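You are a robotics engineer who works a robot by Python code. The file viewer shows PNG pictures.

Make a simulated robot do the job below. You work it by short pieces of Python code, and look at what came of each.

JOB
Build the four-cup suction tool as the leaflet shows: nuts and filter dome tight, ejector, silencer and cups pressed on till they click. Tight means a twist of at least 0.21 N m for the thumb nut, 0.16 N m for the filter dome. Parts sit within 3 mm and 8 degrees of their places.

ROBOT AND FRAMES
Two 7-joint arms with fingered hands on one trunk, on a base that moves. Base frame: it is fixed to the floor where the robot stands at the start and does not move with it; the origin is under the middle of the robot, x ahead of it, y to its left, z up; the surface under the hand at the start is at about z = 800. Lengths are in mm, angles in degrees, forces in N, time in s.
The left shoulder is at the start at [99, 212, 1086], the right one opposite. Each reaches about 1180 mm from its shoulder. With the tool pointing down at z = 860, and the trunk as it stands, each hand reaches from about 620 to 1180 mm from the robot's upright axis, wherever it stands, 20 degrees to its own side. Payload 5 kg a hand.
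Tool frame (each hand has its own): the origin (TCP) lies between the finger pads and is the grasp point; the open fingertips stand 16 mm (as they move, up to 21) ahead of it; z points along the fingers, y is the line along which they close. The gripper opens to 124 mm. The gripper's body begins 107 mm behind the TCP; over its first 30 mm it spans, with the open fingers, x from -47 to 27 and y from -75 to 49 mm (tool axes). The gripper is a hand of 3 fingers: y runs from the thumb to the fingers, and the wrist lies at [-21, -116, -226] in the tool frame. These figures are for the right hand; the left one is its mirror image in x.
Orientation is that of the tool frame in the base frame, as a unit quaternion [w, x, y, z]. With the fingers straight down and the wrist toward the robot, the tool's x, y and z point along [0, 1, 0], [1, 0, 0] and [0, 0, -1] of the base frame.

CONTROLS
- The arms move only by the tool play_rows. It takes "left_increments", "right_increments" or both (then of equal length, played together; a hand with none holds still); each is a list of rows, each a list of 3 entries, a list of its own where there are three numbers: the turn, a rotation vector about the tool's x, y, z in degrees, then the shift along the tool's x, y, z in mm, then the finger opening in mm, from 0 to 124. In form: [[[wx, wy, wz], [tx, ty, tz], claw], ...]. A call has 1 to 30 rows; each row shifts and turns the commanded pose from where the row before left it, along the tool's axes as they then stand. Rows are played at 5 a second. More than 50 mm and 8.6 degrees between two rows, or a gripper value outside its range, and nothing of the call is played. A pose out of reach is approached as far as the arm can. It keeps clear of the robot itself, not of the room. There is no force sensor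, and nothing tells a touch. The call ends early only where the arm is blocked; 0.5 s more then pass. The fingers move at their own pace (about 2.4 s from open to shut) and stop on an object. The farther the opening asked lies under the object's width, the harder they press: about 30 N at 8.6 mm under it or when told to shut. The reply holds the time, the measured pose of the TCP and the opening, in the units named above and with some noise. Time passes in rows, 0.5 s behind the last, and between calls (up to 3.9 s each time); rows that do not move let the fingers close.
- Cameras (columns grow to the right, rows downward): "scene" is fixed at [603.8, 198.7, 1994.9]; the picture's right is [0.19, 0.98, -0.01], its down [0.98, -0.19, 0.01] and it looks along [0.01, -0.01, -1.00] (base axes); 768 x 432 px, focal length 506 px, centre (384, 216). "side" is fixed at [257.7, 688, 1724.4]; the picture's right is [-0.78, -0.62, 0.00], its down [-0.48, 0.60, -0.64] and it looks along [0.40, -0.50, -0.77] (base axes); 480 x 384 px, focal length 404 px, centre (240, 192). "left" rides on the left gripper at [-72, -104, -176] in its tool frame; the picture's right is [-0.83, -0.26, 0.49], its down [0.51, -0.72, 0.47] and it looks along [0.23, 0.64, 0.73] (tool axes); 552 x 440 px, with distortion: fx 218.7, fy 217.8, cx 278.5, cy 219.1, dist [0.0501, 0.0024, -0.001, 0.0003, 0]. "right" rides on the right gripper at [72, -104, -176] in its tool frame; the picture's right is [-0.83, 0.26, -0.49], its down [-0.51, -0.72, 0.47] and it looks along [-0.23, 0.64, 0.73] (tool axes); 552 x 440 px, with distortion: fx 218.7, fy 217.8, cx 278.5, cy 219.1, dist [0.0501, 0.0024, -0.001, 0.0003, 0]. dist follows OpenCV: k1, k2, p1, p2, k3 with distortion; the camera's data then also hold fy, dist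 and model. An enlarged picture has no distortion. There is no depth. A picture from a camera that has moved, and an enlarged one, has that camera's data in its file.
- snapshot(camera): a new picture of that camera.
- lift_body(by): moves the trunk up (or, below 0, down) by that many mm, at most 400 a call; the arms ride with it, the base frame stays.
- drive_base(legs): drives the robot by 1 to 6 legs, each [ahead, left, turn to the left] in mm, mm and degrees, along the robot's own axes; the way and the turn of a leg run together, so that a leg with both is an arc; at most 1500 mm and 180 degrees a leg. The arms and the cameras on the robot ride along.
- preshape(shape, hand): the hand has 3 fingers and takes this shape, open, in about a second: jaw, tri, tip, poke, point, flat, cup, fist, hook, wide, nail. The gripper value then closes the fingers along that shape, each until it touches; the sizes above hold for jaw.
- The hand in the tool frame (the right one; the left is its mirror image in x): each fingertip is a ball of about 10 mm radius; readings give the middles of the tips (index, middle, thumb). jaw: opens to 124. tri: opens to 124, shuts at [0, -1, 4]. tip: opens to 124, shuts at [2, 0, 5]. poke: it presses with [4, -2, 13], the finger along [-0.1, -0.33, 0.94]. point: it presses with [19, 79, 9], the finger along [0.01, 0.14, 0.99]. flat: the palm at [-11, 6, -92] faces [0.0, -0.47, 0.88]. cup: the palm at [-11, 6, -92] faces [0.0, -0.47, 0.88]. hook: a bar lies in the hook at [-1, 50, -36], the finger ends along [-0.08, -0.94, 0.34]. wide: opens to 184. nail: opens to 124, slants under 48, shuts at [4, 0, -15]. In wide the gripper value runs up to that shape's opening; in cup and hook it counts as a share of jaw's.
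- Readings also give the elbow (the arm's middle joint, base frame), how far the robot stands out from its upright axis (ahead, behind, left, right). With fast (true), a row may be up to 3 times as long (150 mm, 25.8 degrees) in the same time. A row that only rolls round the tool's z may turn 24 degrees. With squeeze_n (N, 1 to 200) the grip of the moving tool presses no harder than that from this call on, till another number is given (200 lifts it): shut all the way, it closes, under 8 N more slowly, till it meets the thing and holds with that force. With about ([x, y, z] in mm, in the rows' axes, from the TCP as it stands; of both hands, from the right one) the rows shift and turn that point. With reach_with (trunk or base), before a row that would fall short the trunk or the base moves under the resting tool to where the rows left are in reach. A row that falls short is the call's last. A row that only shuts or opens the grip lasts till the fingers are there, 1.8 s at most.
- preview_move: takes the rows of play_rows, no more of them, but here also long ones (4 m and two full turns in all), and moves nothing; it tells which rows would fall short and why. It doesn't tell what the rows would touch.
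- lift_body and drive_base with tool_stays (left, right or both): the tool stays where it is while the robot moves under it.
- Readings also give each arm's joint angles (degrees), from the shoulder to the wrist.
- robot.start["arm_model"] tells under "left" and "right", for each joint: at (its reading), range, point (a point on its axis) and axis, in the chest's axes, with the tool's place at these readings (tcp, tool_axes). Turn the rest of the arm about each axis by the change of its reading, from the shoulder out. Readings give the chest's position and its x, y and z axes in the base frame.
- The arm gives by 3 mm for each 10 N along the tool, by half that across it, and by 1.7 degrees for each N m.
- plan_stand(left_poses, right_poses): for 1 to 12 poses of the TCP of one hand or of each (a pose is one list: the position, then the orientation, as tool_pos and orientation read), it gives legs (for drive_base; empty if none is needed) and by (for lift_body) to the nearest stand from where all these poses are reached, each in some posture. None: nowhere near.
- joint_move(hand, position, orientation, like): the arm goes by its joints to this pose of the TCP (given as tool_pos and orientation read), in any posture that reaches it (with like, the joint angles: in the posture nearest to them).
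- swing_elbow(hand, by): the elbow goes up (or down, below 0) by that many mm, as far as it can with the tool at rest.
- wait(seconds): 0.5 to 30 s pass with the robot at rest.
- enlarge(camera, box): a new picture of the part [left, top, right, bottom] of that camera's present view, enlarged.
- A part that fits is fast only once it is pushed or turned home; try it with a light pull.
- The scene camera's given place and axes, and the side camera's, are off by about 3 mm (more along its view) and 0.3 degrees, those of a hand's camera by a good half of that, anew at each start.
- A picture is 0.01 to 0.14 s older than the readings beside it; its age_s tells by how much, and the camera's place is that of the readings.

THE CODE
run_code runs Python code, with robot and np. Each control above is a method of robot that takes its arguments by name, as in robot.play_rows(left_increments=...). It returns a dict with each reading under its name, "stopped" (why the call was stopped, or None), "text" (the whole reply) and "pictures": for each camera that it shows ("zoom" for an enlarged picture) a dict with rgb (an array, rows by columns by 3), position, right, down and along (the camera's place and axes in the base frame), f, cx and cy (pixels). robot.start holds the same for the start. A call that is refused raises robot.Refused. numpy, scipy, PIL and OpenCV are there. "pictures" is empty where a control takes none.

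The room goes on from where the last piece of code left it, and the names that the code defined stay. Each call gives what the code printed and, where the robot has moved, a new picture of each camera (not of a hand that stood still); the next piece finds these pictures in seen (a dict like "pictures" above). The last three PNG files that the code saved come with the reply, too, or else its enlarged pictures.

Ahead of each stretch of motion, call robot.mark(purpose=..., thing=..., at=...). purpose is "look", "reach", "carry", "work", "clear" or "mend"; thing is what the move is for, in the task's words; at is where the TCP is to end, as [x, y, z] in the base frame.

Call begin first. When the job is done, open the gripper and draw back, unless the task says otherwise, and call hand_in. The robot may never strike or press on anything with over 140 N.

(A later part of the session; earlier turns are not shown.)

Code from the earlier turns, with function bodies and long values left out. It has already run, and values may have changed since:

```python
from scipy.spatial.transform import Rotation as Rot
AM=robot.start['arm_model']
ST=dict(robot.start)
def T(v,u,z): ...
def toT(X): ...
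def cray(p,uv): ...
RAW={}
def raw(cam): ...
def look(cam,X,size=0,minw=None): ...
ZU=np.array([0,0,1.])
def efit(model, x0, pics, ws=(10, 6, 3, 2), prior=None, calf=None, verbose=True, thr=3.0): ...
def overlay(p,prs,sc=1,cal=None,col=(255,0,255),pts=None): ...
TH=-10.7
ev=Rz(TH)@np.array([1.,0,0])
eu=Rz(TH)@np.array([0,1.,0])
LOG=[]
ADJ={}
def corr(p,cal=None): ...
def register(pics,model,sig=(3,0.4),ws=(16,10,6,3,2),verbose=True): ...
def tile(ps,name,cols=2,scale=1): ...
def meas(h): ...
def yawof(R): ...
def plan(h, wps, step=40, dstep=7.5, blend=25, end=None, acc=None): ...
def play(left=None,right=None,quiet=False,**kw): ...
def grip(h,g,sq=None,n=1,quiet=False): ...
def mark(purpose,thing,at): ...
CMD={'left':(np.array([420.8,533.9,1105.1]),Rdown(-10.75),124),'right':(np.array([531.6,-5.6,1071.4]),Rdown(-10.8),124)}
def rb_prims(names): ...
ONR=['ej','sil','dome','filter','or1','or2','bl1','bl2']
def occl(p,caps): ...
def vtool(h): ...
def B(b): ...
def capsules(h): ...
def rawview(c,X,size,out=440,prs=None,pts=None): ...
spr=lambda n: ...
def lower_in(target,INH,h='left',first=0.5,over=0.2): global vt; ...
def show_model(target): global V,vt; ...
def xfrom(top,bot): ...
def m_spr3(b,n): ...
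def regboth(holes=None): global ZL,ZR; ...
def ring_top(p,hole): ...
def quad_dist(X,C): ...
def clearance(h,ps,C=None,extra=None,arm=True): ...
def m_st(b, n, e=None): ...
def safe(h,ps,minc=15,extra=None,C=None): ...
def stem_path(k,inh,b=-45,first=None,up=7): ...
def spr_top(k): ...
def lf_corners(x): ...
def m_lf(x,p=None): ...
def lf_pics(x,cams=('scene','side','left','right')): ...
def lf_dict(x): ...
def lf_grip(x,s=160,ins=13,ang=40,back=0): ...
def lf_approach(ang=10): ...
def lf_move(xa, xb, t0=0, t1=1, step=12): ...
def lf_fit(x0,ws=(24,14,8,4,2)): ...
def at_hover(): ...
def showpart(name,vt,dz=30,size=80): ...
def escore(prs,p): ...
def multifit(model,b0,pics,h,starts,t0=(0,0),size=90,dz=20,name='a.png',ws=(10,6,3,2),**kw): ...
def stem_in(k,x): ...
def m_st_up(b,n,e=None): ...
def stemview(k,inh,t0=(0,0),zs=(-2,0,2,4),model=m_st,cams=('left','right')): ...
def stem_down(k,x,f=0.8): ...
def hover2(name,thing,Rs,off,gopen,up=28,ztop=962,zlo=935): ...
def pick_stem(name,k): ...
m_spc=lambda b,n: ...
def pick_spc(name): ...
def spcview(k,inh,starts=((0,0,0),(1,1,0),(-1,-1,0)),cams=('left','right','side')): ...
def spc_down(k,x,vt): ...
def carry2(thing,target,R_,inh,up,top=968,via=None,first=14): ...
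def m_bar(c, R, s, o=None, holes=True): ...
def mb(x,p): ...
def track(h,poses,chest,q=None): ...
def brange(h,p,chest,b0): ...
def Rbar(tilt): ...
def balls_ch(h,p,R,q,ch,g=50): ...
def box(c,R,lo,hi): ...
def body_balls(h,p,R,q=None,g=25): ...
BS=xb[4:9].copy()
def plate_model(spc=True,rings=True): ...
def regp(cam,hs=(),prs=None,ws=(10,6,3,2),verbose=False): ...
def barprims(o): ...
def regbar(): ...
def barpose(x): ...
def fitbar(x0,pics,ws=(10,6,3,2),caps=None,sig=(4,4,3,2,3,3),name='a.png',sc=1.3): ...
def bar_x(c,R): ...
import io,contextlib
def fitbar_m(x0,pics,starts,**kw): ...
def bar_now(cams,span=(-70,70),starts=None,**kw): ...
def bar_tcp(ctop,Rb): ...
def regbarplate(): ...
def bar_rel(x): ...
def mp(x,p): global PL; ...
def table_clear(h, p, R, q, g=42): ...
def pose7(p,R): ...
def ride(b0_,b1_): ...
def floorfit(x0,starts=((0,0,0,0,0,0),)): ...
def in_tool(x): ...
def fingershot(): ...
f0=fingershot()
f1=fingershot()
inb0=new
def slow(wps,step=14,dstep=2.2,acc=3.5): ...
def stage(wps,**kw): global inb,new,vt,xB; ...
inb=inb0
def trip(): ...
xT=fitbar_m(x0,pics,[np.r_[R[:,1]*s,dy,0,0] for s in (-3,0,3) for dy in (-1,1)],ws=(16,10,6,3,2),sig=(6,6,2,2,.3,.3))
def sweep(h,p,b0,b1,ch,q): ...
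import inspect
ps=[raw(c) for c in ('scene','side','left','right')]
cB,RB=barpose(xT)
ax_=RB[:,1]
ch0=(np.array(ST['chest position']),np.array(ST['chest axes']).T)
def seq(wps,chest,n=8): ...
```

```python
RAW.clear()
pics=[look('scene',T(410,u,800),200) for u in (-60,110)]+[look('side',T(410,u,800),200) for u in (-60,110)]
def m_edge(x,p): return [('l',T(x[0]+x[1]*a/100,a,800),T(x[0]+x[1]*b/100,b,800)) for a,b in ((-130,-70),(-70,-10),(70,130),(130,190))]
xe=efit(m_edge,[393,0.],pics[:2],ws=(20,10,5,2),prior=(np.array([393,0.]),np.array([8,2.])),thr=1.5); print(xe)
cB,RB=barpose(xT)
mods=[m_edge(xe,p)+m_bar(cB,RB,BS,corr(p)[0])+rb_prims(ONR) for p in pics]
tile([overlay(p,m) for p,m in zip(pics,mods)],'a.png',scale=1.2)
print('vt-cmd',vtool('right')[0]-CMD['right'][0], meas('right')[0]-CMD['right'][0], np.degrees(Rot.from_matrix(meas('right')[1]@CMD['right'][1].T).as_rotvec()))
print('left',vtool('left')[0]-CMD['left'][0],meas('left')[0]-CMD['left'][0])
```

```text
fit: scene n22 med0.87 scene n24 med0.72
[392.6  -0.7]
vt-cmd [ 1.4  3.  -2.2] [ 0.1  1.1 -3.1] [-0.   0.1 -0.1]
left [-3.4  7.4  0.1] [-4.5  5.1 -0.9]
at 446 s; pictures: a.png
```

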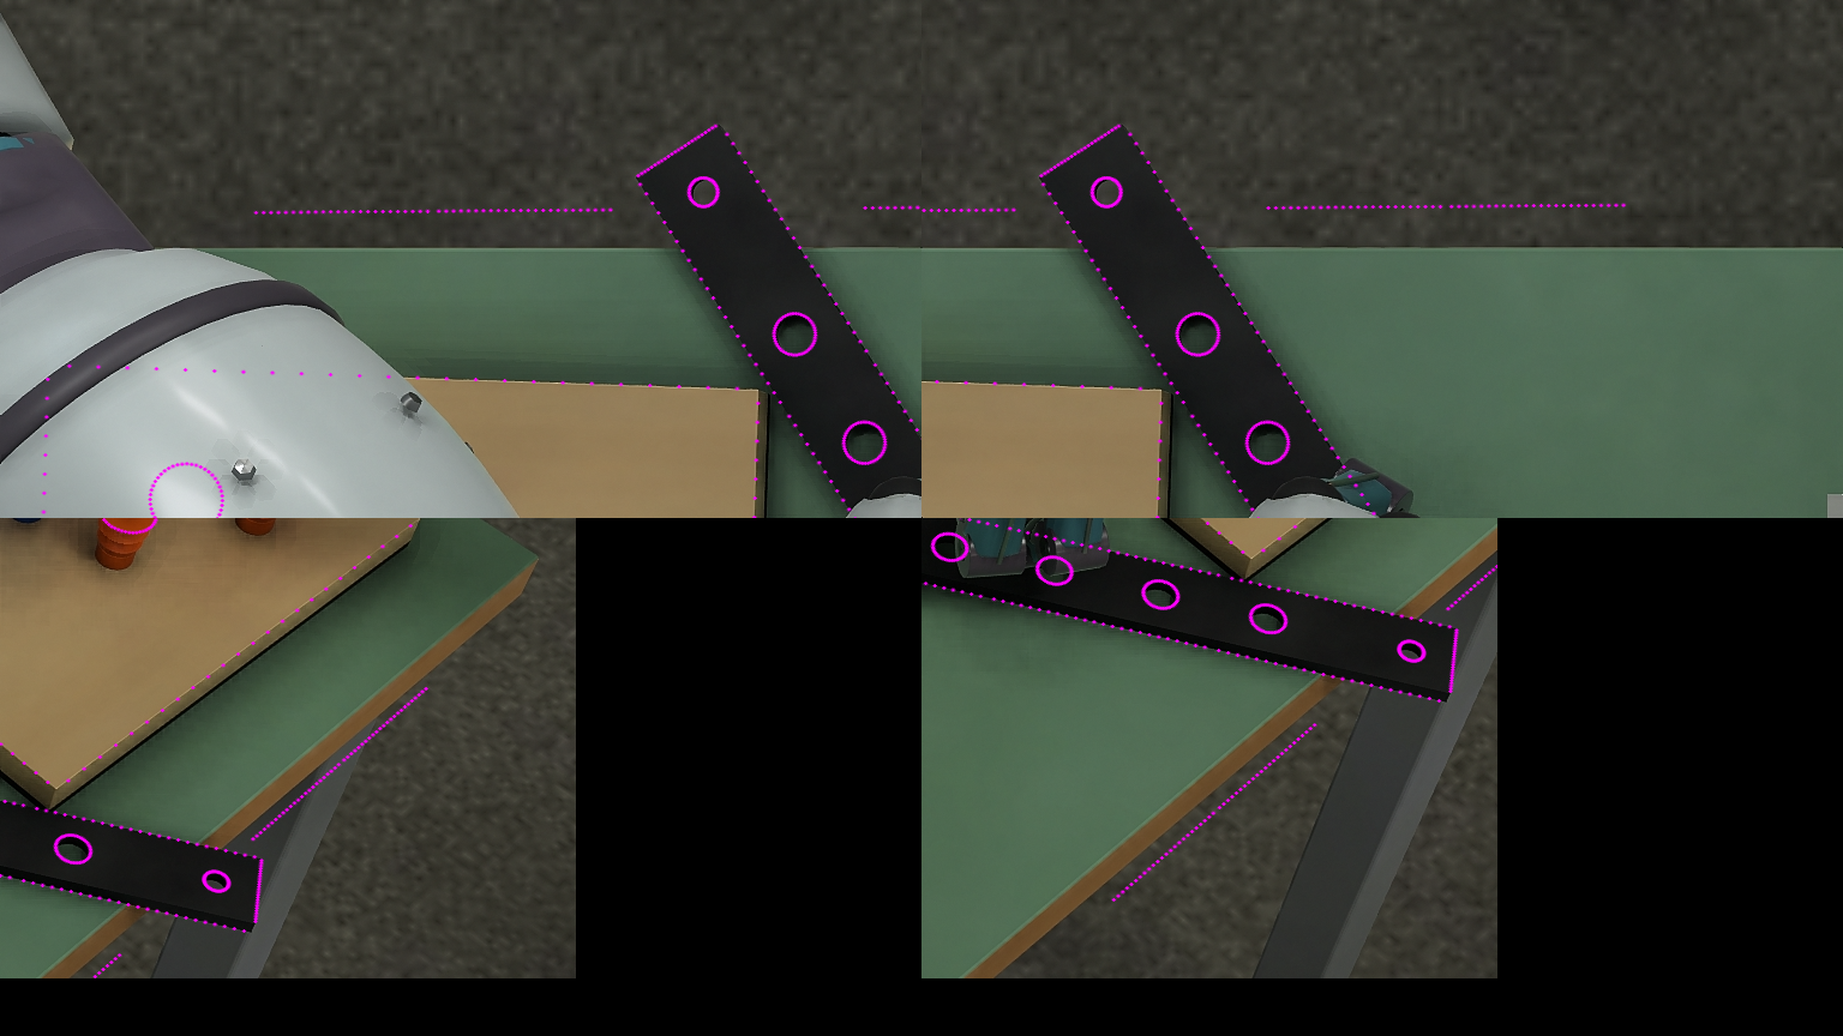

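```python
np.set_printoptions(precision=2,suppress=True,linewidth=200)
xe=efit(m_edge,[406,0.],pics[:2],ws=(8,5,2),prior=(np.array([406,0.]),np.array([8,2.])),thr=1.5); print('edge',xe)
cB,RB=barpose(xT); axb=RB[:,1]
PIN=cB-105*axb; Rn=B(122.7)
def nail_tcp(P,R,z): 
    p=P-R@np.array([3.8,-1,0]); p[2]=z; return p
hv=nail_tcp(PIN,Rn,809); print(toT(PIN),toT(hv))
c0=CMD['right'][0]
ps=plan('right',[(c0+[0,0,14],None,8),(np.r_[hv[:2],826],Rn,42),(hv,Rn,42)],step=22,dstep=5,blend=12,end=4)
for p,R,g in ps: print(toT(p),round(yawof(R)-TH),round(g))
safe('right',ps)
mark('mend','black bar',hv)
play(right=ps)
print('vt-cmd',toT(vtool('right')[0]-CMD['right'][0]), toT(meas('right')[0]-CMD['right'][0]))
```

```text
fit: scene n56 med0.09 scene n61 med0.14
edge [405.14  -0.08]
[398.76  27.2  805.86] [401.42  30.1  809.  ]
[533.76  96.38 824.65] 149 42
[514.83  86.89 825.16] 146 42
[495.86  77.39 825.3 ] 142 42
[476.89  67.89 825.44] 138 42
[457.92  58.39 825.58] 134 42
[438.95  48.89 825.72] 130 42
[419.98  39.39 825.86] 126 42
[402.24  30.51 822.71] 123 42
[401.42  30.1  809.  ] 123 42
  n 9 clear (np.float64(41.9), 0, 14) | every row is in reach right fingertips at the last pose, as now bent (base frame): [[392.0, -42.0, 822.0], [41
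right t448.5 pos [402.  -44.4 806.8] yaw 112.4 err [ 1.97  0.56 -2.2 ] [-0.22 -0.04  0.37] w 41.6 tips [[3.4, 31.1, -13.5], [-13.2, -5.1, -57.0], [2.6, -32.1, -16.1]] q [103, 77, -71, 118, 121, -85, -84]
vt-cmd [ 3.49  2.36 -1.59] [ 1.83  0.91 -2.2 ]
at 448 s; pictures: scene, right, side
```

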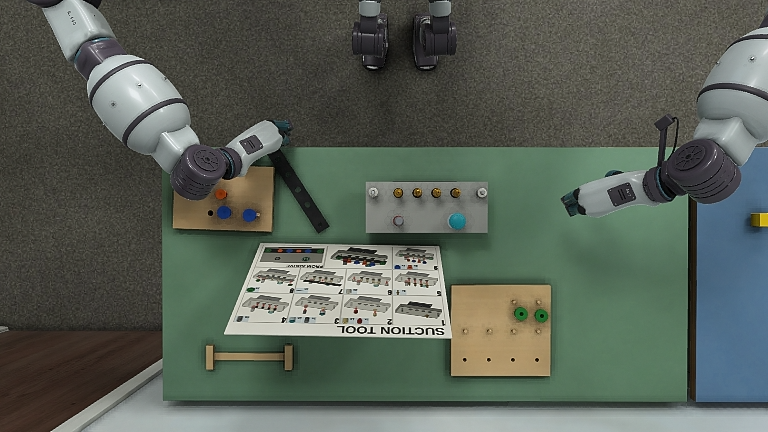

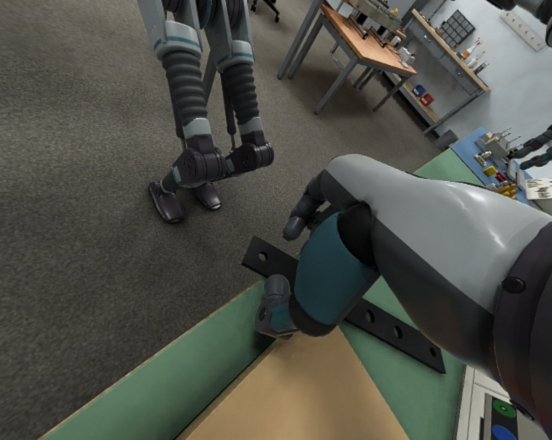

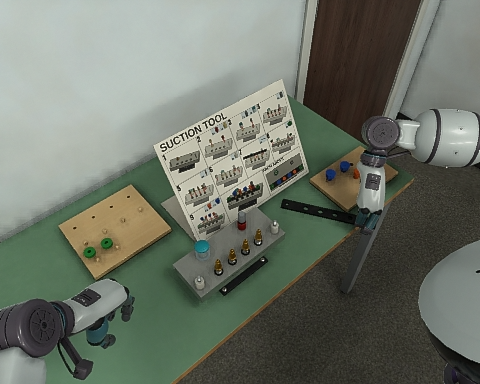

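```python
def reg_r(prs,pts,size=170,ws=(14,8,4,2),sig=(3,.25),cam='right',hs=('right',)):
    g=[look(cam,X,size) for X in pts]; caps=sum([capsules(h) for h in hs],[])
    for p in g: p['mask']=occl(p,caps)
    print(' adj',register(g,prs,ws=ws,sig=sig)); return g
o=corr(raw('right'))[0]
prs=m_bar(cB,RB,BS,o)+rb_prims(ONR)+[('l',T(405.15,a,800),T(405.15,a+50,800)) for a in (-120,-70,-30)]
g=reg_r(prs,[PIN,cB+40*axb,T(430,-30,805)])
vt=vtool('right'); print('vt-cmd',toT(vt[0]-CMD['right'][0]),'rot',np.degrees(Rot.from_matrix(vt[1]@CMD['right'][1].T).as_rotvec())); print('pin in tool',vt[1].T@(PIN-vt[0]))
ims=[overlay(p,prs) for p in g]+[rawview('side',PIN+[20,0,10],170,480)]
tile(ims,'a.png',scale=1.4)
```

```text
fit: right n137 med0.58 right n106 med0.16 right n153 med0.53
 adj [-0.66 -1.6  -1.58  0.27 -0.41  0.03]
vt-cmd [ 0.34  0.81 -0.46] rot [-0.39  0.24  0.6 ]
pin in tool [ 4.52 -1.44  2.72]
at 448 s; pictures: a.png
```

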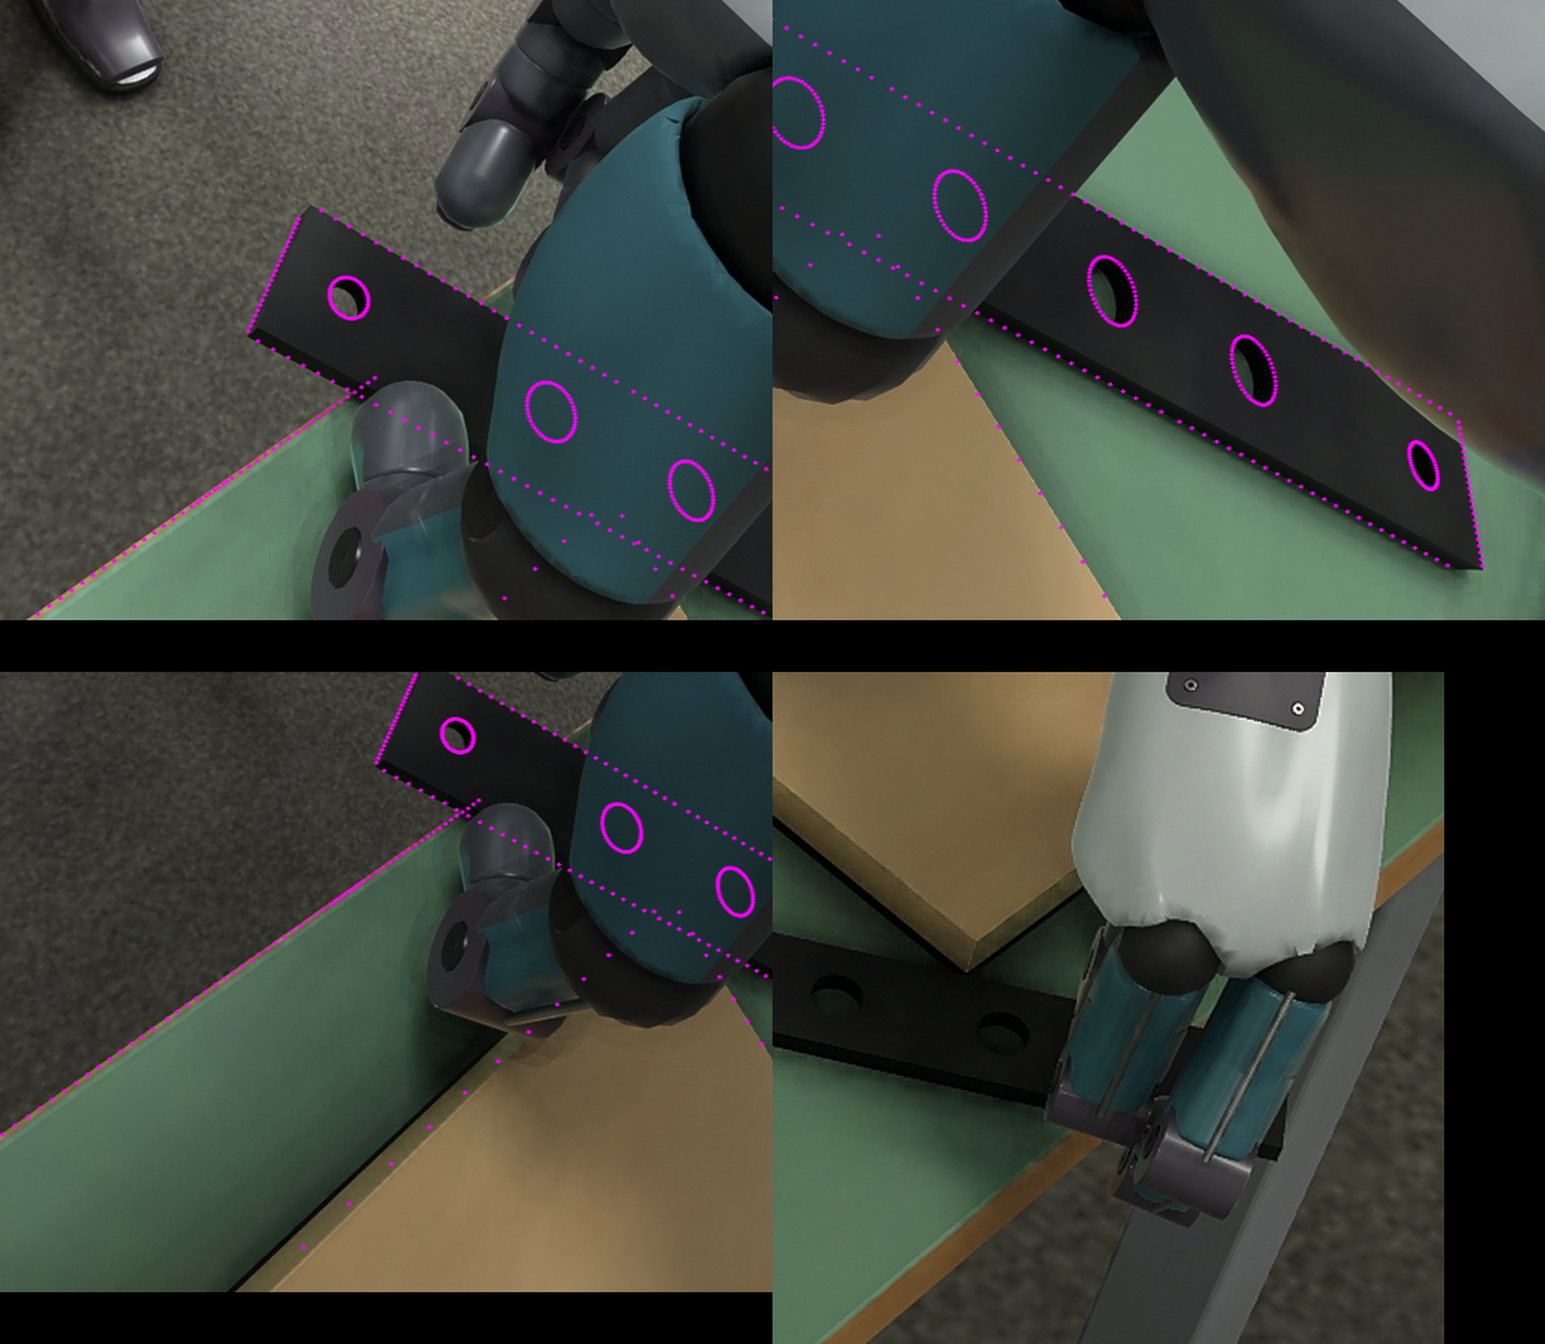

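```python
p=look('right',vt[0]+vt[1]@np.array([3,-52,-26.]),70)
im=np.asarray(p['rgb']).astype(np.uint8); im=np.clip((im/255.)**0.6*255,0,255).astype(np.uint8)
tile([im],'a.png',cols=1,scale=2); KP=p; print(im.shape)
```

```text
(443, 552, 3)
at 448 s; pictures: a.png
```

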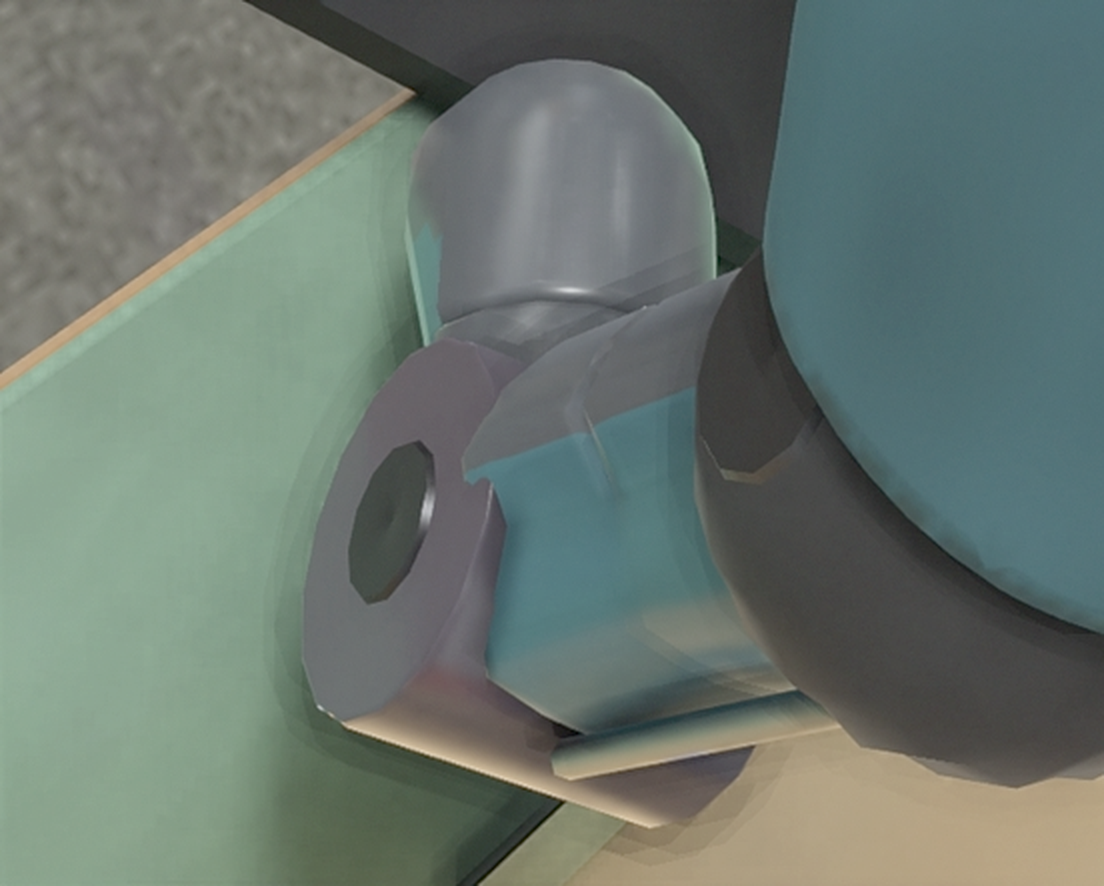

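```python
o=corr(KP)[0]; ot=vt[1].T@(o-vt[0])
def rt(px): 
    d=cray(KP,np.array(px,float)/2); d=d[1] if isinstance(d,tuple) else d
    return vt[1].T@np.ravel(d)
for xf in (11,13,15):
    def onx(px): d=rt(px); return ot+d*(xf-ot[0])/d[0]
    c=onx((400,528)); e=onx((335,722)); e2=onx((455,340)); 
    d=rt((660,828)); far=ot+d*(e[2]-ot[2])/d[2]
    print(xf,'centre',c,'outer',e,'r',np.linalg.norm(e-c),np.linalg.norm(e2-c),'far',far,'T',toT(vt[0]+vt[1]@far))
d=rt((563,205)); print('tip',ot+d*(-16-ot[2])/d[2], 'r',np.linalg.norm(rt((410,205))/np.linalg.norm(rt((410,205)))-rt((715,205))/np.linalg.norm(rt((715,205))))/2*np.linalg.norm(ot-[2.6,-32,-16]))
```

```text
11 centre [ 11.   -59.51 -24.16] outer [ 11.   -70.79 -23.32] r 11.31491128911589 12.192551635543749 far [-11.66 -68.63 -23.32] T [449.26 -19.87 832.12]
13 centre [ 13.   -61.05 -29.03] outer [ 13.   -71.98 -28.21] r 10.95688690773654 11.806757116681668 far [ -8.95 -69.88 -28.21] T [447.69 -22.37 837.03]
15 centre [ 15.   -62.59 -33.89] outer [ 15.   -73.16 -33.1 ] r 10.598862526357186 11.420962597819608 far [ -6.23 -71.13 -33.1 ] T [446.12 -24.87 841.94]
tip [  2.91 -32.   -16.  ] r 10.860706414328554
at 448 s; pictures: none, as the robot has not moved
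```

```python
eo=vt[0]-CMD['right'][0]
PIN=cB-110.5*axb
tp=nail_tcp(PIN,Rn,793.3)-eo; c0=CMD['right'][0]
ps=[(np.r_[tp[:2],806.5],Rn,41.5),(np.r_[tp[:2],801],Rn,41.5),(np.r_[tp[:2],796.5],Rn,41.5),(tp,Rn,41.5)]
print(toT(tp)); mark('mend','black bar',tp); play(right=ps)
g=reg_r(prs,[PIN,cB+40*axb,T(430,-30,805)],ws=(10,6,3,2))
vt=vtool('right'); print('vt-cmd',toT(vt[0]-CMD['right'][0]),'rot',np.degrees(Rot.from_matrix(vt[1]@CMD['right'][1].T).as_rotvec())); print('pin in tool',vt[1].T@(PIN-vt[0]))
tile([overlay(p,prs) for p in g]+[rawview('side',PIN+[20,0,10],170,480)],'a.png',scale=1.3)
```

```text
[396.46  26.31 793.76]
right t449.5 pos [396.1 -45.8 793.4] yaw 112.4 err [ 1.65  1.96 -0.36] [-0.2  -0.16  0.37] w 41.6 tips [[3.4, 31.1, -13.5], [-13.2, -5.1, -57.0], [2.8, -32.0, -17.3]] q [102, 78, -71, 119, 120, -84, -85]
  fit: right n111 med0.61 right n48 med0.45 right n138 med0.52
 adj [-1.27 -2.14 -5.39  0.15 -0.18 -0.2 ]
vt-cmd [ 0.18 -2.46  5.02] rot [-0.35 -0.16  0.68]
pin in tool [ 1.88  1.65 -7.09]
at 449 s; pictures: scene, right, side, a.png
```

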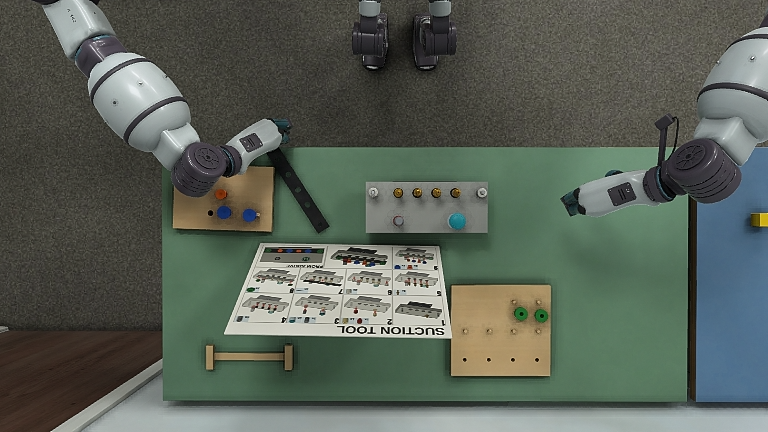

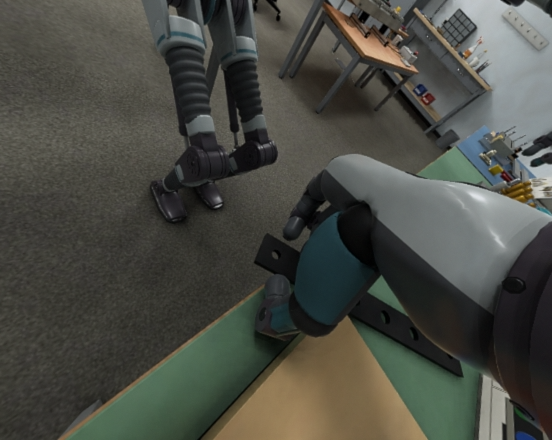

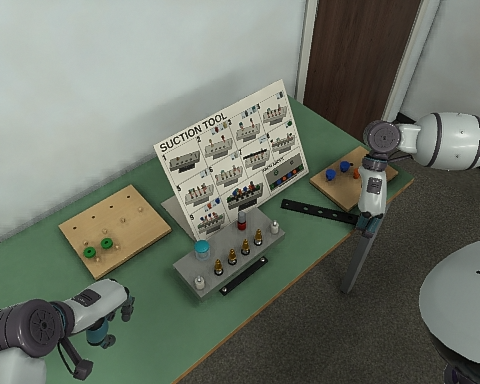

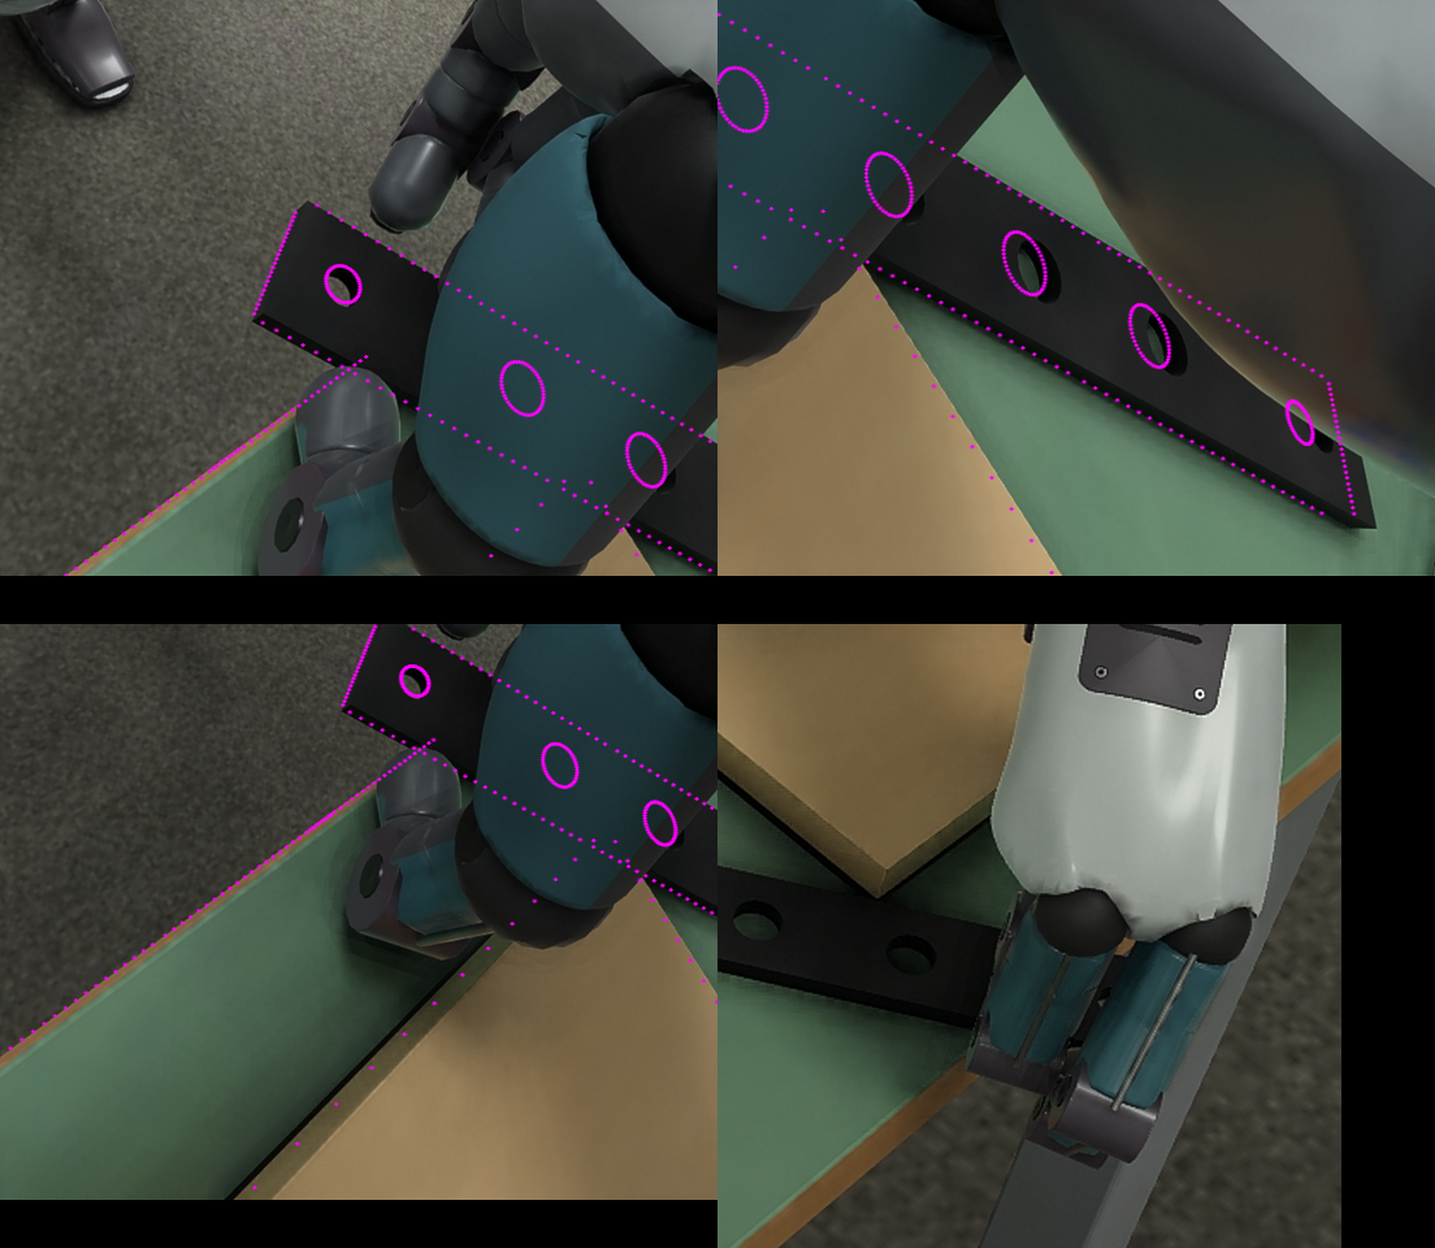

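```python
print(ADJ.keys() if isinstance(ADJ,dict) else type(ADJ))
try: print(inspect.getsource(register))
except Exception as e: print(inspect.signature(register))
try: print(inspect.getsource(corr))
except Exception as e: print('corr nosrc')
print({k:v for k,v in raw('right').items() if k!='rgb'})
```

```text
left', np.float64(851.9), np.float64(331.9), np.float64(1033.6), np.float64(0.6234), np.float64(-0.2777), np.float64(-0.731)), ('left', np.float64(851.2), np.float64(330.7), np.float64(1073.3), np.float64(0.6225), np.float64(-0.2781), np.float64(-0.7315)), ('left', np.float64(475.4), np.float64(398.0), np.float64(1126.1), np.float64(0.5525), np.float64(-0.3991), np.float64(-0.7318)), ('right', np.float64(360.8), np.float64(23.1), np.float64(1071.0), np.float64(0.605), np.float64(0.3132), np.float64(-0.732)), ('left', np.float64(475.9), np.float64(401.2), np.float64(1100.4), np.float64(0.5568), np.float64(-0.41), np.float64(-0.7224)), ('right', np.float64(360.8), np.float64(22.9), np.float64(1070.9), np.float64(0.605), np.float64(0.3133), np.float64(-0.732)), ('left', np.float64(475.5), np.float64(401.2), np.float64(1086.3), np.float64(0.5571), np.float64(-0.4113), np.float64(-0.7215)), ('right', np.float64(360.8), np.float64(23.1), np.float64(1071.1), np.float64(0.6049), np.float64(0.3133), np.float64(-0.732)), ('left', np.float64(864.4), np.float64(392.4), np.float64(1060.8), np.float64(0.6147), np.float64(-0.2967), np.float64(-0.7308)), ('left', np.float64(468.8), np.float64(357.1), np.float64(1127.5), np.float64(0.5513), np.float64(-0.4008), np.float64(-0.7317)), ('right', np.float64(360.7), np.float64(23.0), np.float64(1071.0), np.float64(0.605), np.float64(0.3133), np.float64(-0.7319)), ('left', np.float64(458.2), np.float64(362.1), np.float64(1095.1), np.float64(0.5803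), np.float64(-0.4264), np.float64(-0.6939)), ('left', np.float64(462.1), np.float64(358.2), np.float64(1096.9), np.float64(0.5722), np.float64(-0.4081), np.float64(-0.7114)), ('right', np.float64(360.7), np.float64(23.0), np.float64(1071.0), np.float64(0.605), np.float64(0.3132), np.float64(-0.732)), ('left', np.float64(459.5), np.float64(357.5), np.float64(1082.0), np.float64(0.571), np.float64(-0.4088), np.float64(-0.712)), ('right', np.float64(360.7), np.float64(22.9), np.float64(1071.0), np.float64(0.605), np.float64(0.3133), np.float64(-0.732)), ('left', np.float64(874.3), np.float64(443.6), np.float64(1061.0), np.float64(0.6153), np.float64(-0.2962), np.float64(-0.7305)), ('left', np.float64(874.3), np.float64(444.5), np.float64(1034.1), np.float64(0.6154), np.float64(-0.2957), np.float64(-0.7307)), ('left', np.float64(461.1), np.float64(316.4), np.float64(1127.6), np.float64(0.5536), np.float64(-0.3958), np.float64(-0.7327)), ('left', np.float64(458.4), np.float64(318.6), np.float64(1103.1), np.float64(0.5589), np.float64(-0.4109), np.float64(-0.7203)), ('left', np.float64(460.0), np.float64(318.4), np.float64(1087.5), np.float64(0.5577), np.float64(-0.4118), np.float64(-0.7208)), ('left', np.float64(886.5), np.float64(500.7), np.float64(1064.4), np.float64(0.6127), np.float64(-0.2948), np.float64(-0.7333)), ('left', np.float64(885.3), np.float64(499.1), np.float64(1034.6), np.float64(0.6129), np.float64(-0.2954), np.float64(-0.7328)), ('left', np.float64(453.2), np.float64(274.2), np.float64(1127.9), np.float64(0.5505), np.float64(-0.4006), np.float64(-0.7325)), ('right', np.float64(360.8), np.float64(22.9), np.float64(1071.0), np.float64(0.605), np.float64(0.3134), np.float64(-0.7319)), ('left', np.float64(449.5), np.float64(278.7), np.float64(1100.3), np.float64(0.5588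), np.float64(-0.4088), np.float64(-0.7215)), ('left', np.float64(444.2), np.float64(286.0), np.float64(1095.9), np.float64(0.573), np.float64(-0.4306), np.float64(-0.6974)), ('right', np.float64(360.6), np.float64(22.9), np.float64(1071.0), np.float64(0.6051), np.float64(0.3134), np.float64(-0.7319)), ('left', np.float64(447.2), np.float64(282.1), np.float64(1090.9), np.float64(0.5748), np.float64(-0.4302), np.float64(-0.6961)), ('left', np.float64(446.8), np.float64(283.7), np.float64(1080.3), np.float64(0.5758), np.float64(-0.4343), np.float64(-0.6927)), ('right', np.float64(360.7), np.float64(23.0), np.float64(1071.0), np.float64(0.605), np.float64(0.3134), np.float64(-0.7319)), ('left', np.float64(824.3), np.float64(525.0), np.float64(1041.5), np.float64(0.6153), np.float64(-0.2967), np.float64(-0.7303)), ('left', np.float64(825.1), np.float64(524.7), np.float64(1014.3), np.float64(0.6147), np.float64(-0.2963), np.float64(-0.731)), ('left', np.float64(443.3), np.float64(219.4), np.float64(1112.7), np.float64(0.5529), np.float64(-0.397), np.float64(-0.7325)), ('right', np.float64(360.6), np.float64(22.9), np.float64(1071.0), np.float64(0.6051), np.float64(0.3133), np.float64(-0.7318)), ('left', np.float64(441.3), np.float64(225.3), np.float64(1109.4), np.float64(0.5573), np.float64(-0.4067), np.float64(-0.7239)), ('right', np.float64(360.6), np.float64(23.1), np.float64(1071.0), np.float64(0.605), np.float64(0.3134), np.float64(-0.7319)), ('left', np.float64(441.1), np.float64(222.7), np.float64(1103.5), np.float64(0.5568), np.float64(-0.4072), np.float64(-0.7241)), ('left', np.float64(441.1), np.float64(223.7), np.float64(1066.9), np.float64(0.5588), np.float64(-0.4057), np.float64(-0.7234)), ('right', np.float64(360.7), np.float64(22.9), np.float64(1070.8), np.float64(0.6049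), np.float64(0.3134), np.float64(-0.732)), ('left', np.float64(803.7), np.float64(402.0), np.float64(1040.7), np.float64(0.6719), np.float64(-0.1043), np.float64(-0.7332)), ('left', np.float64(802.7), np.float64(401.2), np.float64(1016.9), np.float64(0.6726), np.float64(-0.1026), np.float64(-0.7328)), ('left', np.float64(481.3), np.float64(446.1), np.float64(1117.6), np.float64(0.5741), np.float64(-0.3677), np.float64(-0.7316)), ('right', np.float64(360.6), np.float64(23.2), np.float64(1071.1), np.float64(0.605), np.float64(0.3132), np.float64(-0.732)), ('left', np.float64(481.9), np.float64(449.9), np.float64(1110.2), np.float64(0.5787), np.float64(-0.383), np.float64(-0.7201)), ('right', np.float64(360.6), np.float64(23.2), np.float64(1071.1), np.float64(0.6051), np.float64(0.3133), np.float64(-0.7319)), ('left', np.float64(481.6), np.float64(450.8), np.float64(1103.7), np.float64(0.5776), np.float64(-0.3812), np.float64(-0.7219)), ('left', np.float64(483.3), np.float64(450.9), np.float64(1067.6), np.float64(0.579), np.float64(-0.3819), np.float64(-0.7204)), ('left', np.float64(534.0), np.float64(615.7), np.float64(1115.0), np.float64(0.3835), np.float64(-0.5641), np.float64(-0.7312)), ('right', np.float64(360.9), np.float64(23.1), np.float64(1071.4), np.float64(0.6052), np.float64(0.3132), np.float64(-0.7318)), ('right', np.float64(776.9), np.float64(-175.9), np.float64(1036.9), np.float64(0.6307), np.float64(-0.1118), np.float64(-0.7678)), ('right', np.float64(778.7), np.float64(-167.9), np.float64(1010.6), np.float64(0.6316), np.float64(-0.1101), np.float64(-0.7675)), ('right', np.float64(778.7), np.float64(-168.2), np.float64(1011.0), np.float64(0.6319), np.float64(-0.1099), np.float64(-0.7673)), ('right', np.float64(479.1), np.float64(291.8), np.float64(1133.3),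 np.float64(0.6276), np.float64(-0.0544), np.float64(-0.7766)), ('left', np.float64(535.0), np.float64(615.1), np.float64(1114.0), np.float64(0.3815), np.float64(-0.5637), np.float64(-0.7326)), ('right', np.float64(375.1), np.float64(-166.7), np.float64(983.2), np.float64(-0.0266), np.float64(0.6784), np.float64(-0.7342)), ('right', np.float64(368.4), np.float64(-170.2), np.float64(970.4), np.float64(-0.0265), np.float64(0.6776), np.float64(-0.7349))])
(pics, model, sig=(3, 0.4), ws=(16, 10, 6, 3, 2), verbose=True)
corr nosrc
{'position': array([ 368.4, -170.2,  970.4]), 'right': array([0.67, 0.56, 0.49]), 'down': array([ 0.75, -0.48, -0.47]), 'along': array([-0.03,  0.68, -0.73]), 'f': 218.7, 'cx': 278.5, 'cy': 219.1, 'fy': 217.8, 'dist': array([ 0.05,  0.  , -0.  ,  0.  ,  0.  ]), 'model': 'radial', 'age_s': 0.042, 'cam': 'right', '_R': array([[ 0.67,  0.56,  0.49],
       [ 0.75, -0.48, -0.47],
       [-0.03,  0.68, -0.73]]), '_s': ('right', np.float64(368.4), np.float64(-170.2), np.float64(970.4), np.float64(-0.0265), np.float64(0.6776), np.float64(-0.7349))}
at 449 s; pictures: none, as the robot has not moved
```

```python
def mreg(cam,prs,pts,size=170,hs=('right',),starts=None,ws=(14,8,4,2),sig=(2.5,.3),show=None):
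    g=[look(cam,X,size) for X in pts]; caps=sum([capsules(h) for h in hs],[])
    if caps:
        for p in g: p['mask']=occl(p,caps)
    key=raw(cam).get('_s') or (corr(raw(cam)) and raw(cam)['_s']); res=[]
    starts=starts if starts is not None else [np.zeros(3)]+[s*2*np.eye(3)[i] for i in range(3) for s in (1,-1)]
    for s in starts:
        ADJ[key]=np.r_[s,0,0,0.]
        with contextlib.redirect_stdout(io.StringIO()): a=register(g,prs,ws=ws,sig=sig)
        res.append((sum(escore(prs,p) for p in g),np.array(ADJ[key])))
    res.sort(key=lambda a:-a[0]); ADJ[key]=res[0][1]; print('  ',cam,'scores',[round(a[0]) for a in res],'adj',res[0][1])
    if show: tile([overlay(p,prs) for p in g],show,scale=1.3)
    return g
print(ADJ[raw('right')['_s']])
prs=m_bar(cB,RB,BS,corr(raw('right'))[0])+rb_prims(ONR)
g=mreg('right',prs,[PIN,cB+40*axb,T(430,-30,805)],ws=(20,12,6,3,2))
vt=vtool('right'); print('vt-cmd',toT(vt[0]-CMD['right'][0]),'rot',np.degrees(Rot.from_matrix(vt[1]@CMD['right'][1].T).as_rotvec())); print('pin in tool',vt[1].T@(PIN-vt[0]))
sp_=look('scene',cB,260)
tile([overlay(p,prs) for p in g]+[overlay(sp_,m_bar(cB,RB,BS,corr(sp_)[0]))],'a.png',scale=1.2)
```

```text
[-1.27 -2.14 -5.39  0.15 -0.18 -0.2 ]
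   right scores [242, 242, 174, 166, 165, 162, 136] adj [-2.03 -2.04  0.95  0.1  -0.04  0.06]
vt-cmd [-0.74  1.32  0.04] rot [-0.28 -0.08  0.39]
pin in tool [  3.19  -2.04 -12.05]
at 449 s; pictures: a.png
```

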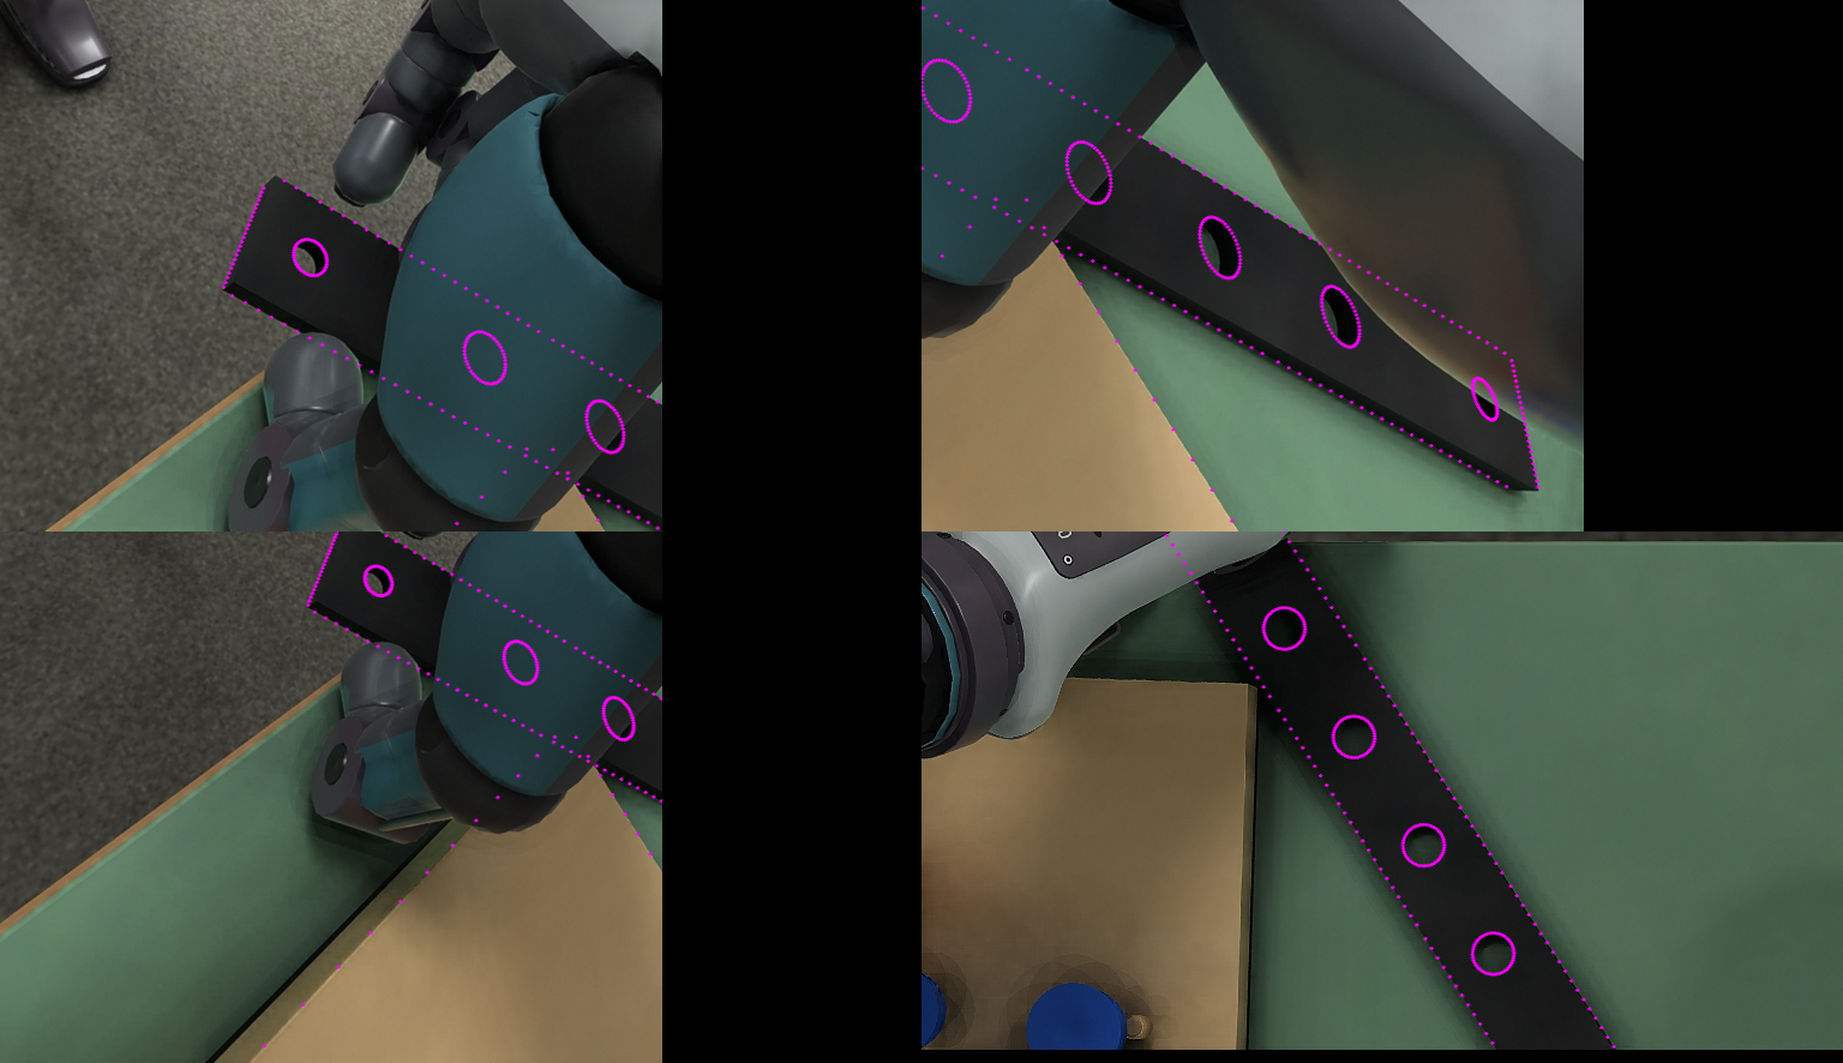

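```python
c0,R0_,_=CMD['right']; pin_t=np.array([3.5,-1.2,0])
P0_=c0+R0_@pin_t; P1_=T(454.6,-18.7,P0_[2])
sm=lambda s:0.5-0.5*np.cos(np.pi*s)
rows=[(0,z) for z in (3,9,17,25)]+[(s,z) for s,z in zip(sm(np.arange(1,11)/10),(31,34,34,34,34,34,34,33,31,28))]+[(1,25.5),(1,23.5)]
ps=[]
for s,z in rows:
    R=B(122.7+37.3*s); ps.append((P0_+(P1_-P0_)*s+[0,0,z]-R@pin_t,R,0))
safe('right',ps)
print([ (t[0].round().tolist(),round(t[2])) for t in track('right',[(p,R) for p,R,g in ps],None)][-1])
mark('mend','black bar',ps[-1][0])
grip('right',0,sq=14,n=3)
w=ST['right_width']
if 20<w<34: play(right=ps)
```

```text
n 16 clear (np.float64(110.4), 15, 14) | every row is in reach right fingertips at the last pose, as now bent (base frame): [[418.0, -84.0, 829.0], [45
([107.0, 67.0, -71.0, 106.0, 116.0, -111.0, -114.0], 4)
right t451.4 pos [396.3 -46.  793.7] yaw 112.4 err [ 1.85  1.76 -0.06] [-0.32 -0.18  0.37] w 24.7 tips [[4.8, 21.0, -13.7], [-11.9, -4.5, -68.2], [3.1, -24.7, -15.6]] q [102, 78, -71, 119, 120, -84, -85]
right t455.1 pos [446.9 -97.2 816.6] yaw 149.5 err [ 2.92  1.96 -0.66] [ 0.06 -0.1   0.19] w 22.7 tips [[6.0, 20.3, -15.6], [-11.8, -2.2, -70.8], [3.7, -23.6, -15.0]] q [108, 66, -73, 106, 117, -110, -115]
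at 455 s; pictures: scene, right, side
```

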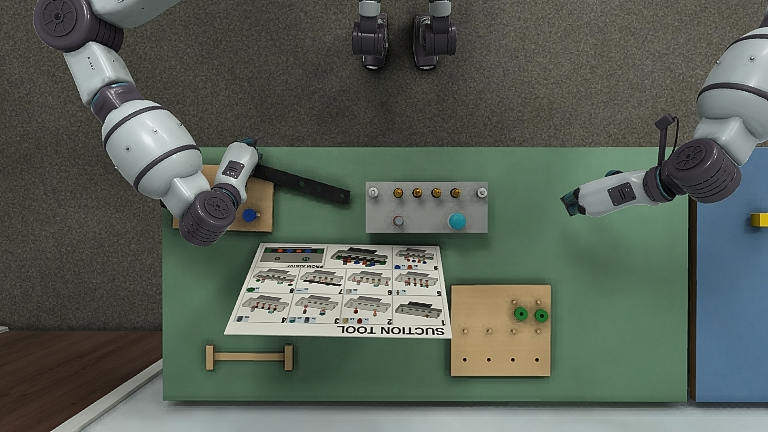

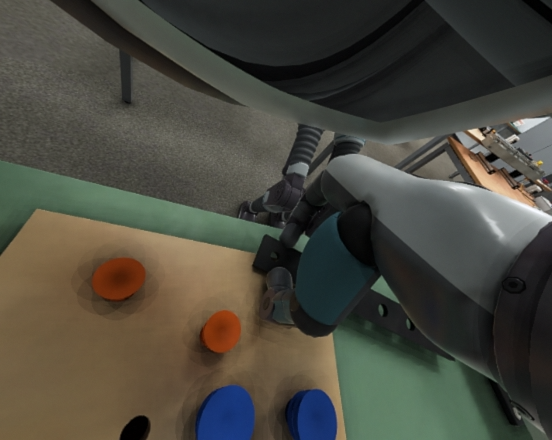

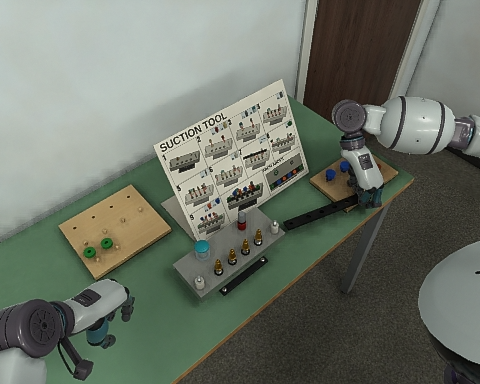

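```python
def lean_x(v,u,head):
    # bar resting on the board's left edge and on the table
    d=np.array([np.cos(np.radians(head)),np.sin(np.radians(head))]); ue=u+134*d[1]+16*abs(d[0]); sl=17.7/(ue-40)
    n=sl*eu+ZU; n/=np.linalg.norm(n); a=d[0]*ev+d[1]*eu; a=a-ZU*(a@n)/n[2]; a/=np.linalg.norm(a)
    return bar_x(T(v,u,800+sl*(ue-u)+6.1),np.c_[np.cross(a,n),a,n])
x0_=lean_x(493,85,70); print(x0_)
c_,R__=barpose(x0_)
g=mreg('right',rb_prims(ONR),[T(480,-100,830),T(540,-20,830),T(500,40,818)],size=150,ws=(20,12,6,3,2))
pics=[look(cam,c_+R__[:,1]*u,170) for cam in ('scene','side') for u in (-20,80)]+[look('right',c_+R__[:,1]*u,130) for u in (-110,30)]
xL=fitbar_m(x0_,pics,[np.r_[T(a,b,0),y,0,0] for a,b,y in ((0,0,0),(3,0,0),(3,0,-2),(6,0,-3),(-3,0,1),(3,3,-1),(3,-3,-1))],ws=(20,12,6,3,2),sig=(5,5,3,3,3,3))
c_,R__=barpose(xL); print(toT(c_),xL[3:],'lean',lean_x(*toT(c_)[:2],90+xL[3])[2:]); in_tool(xL)
```

```text
[500.21  -8.01 819.28 -20.    -5.39  -1.96]
   right scores [220, 220, 220, 220, 220, 220, 220] adj [-1.37 -1.97  0.25  0.07  0.05  0.08]
  scores [243, 222, 209, 194, 169, 154, 136]
[493.53  84.62 818.84] [-22.74  -5.1   -3.15] lean [819.27 -22.74  -5.35  -2.24]
bar top centre in tool [-106.26   -3.97   -2.41] rot [3.02 5.22 3.01] vt-cmd [-0.55  1.06 -0.91]
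at 455 s; pictures: a.png
```

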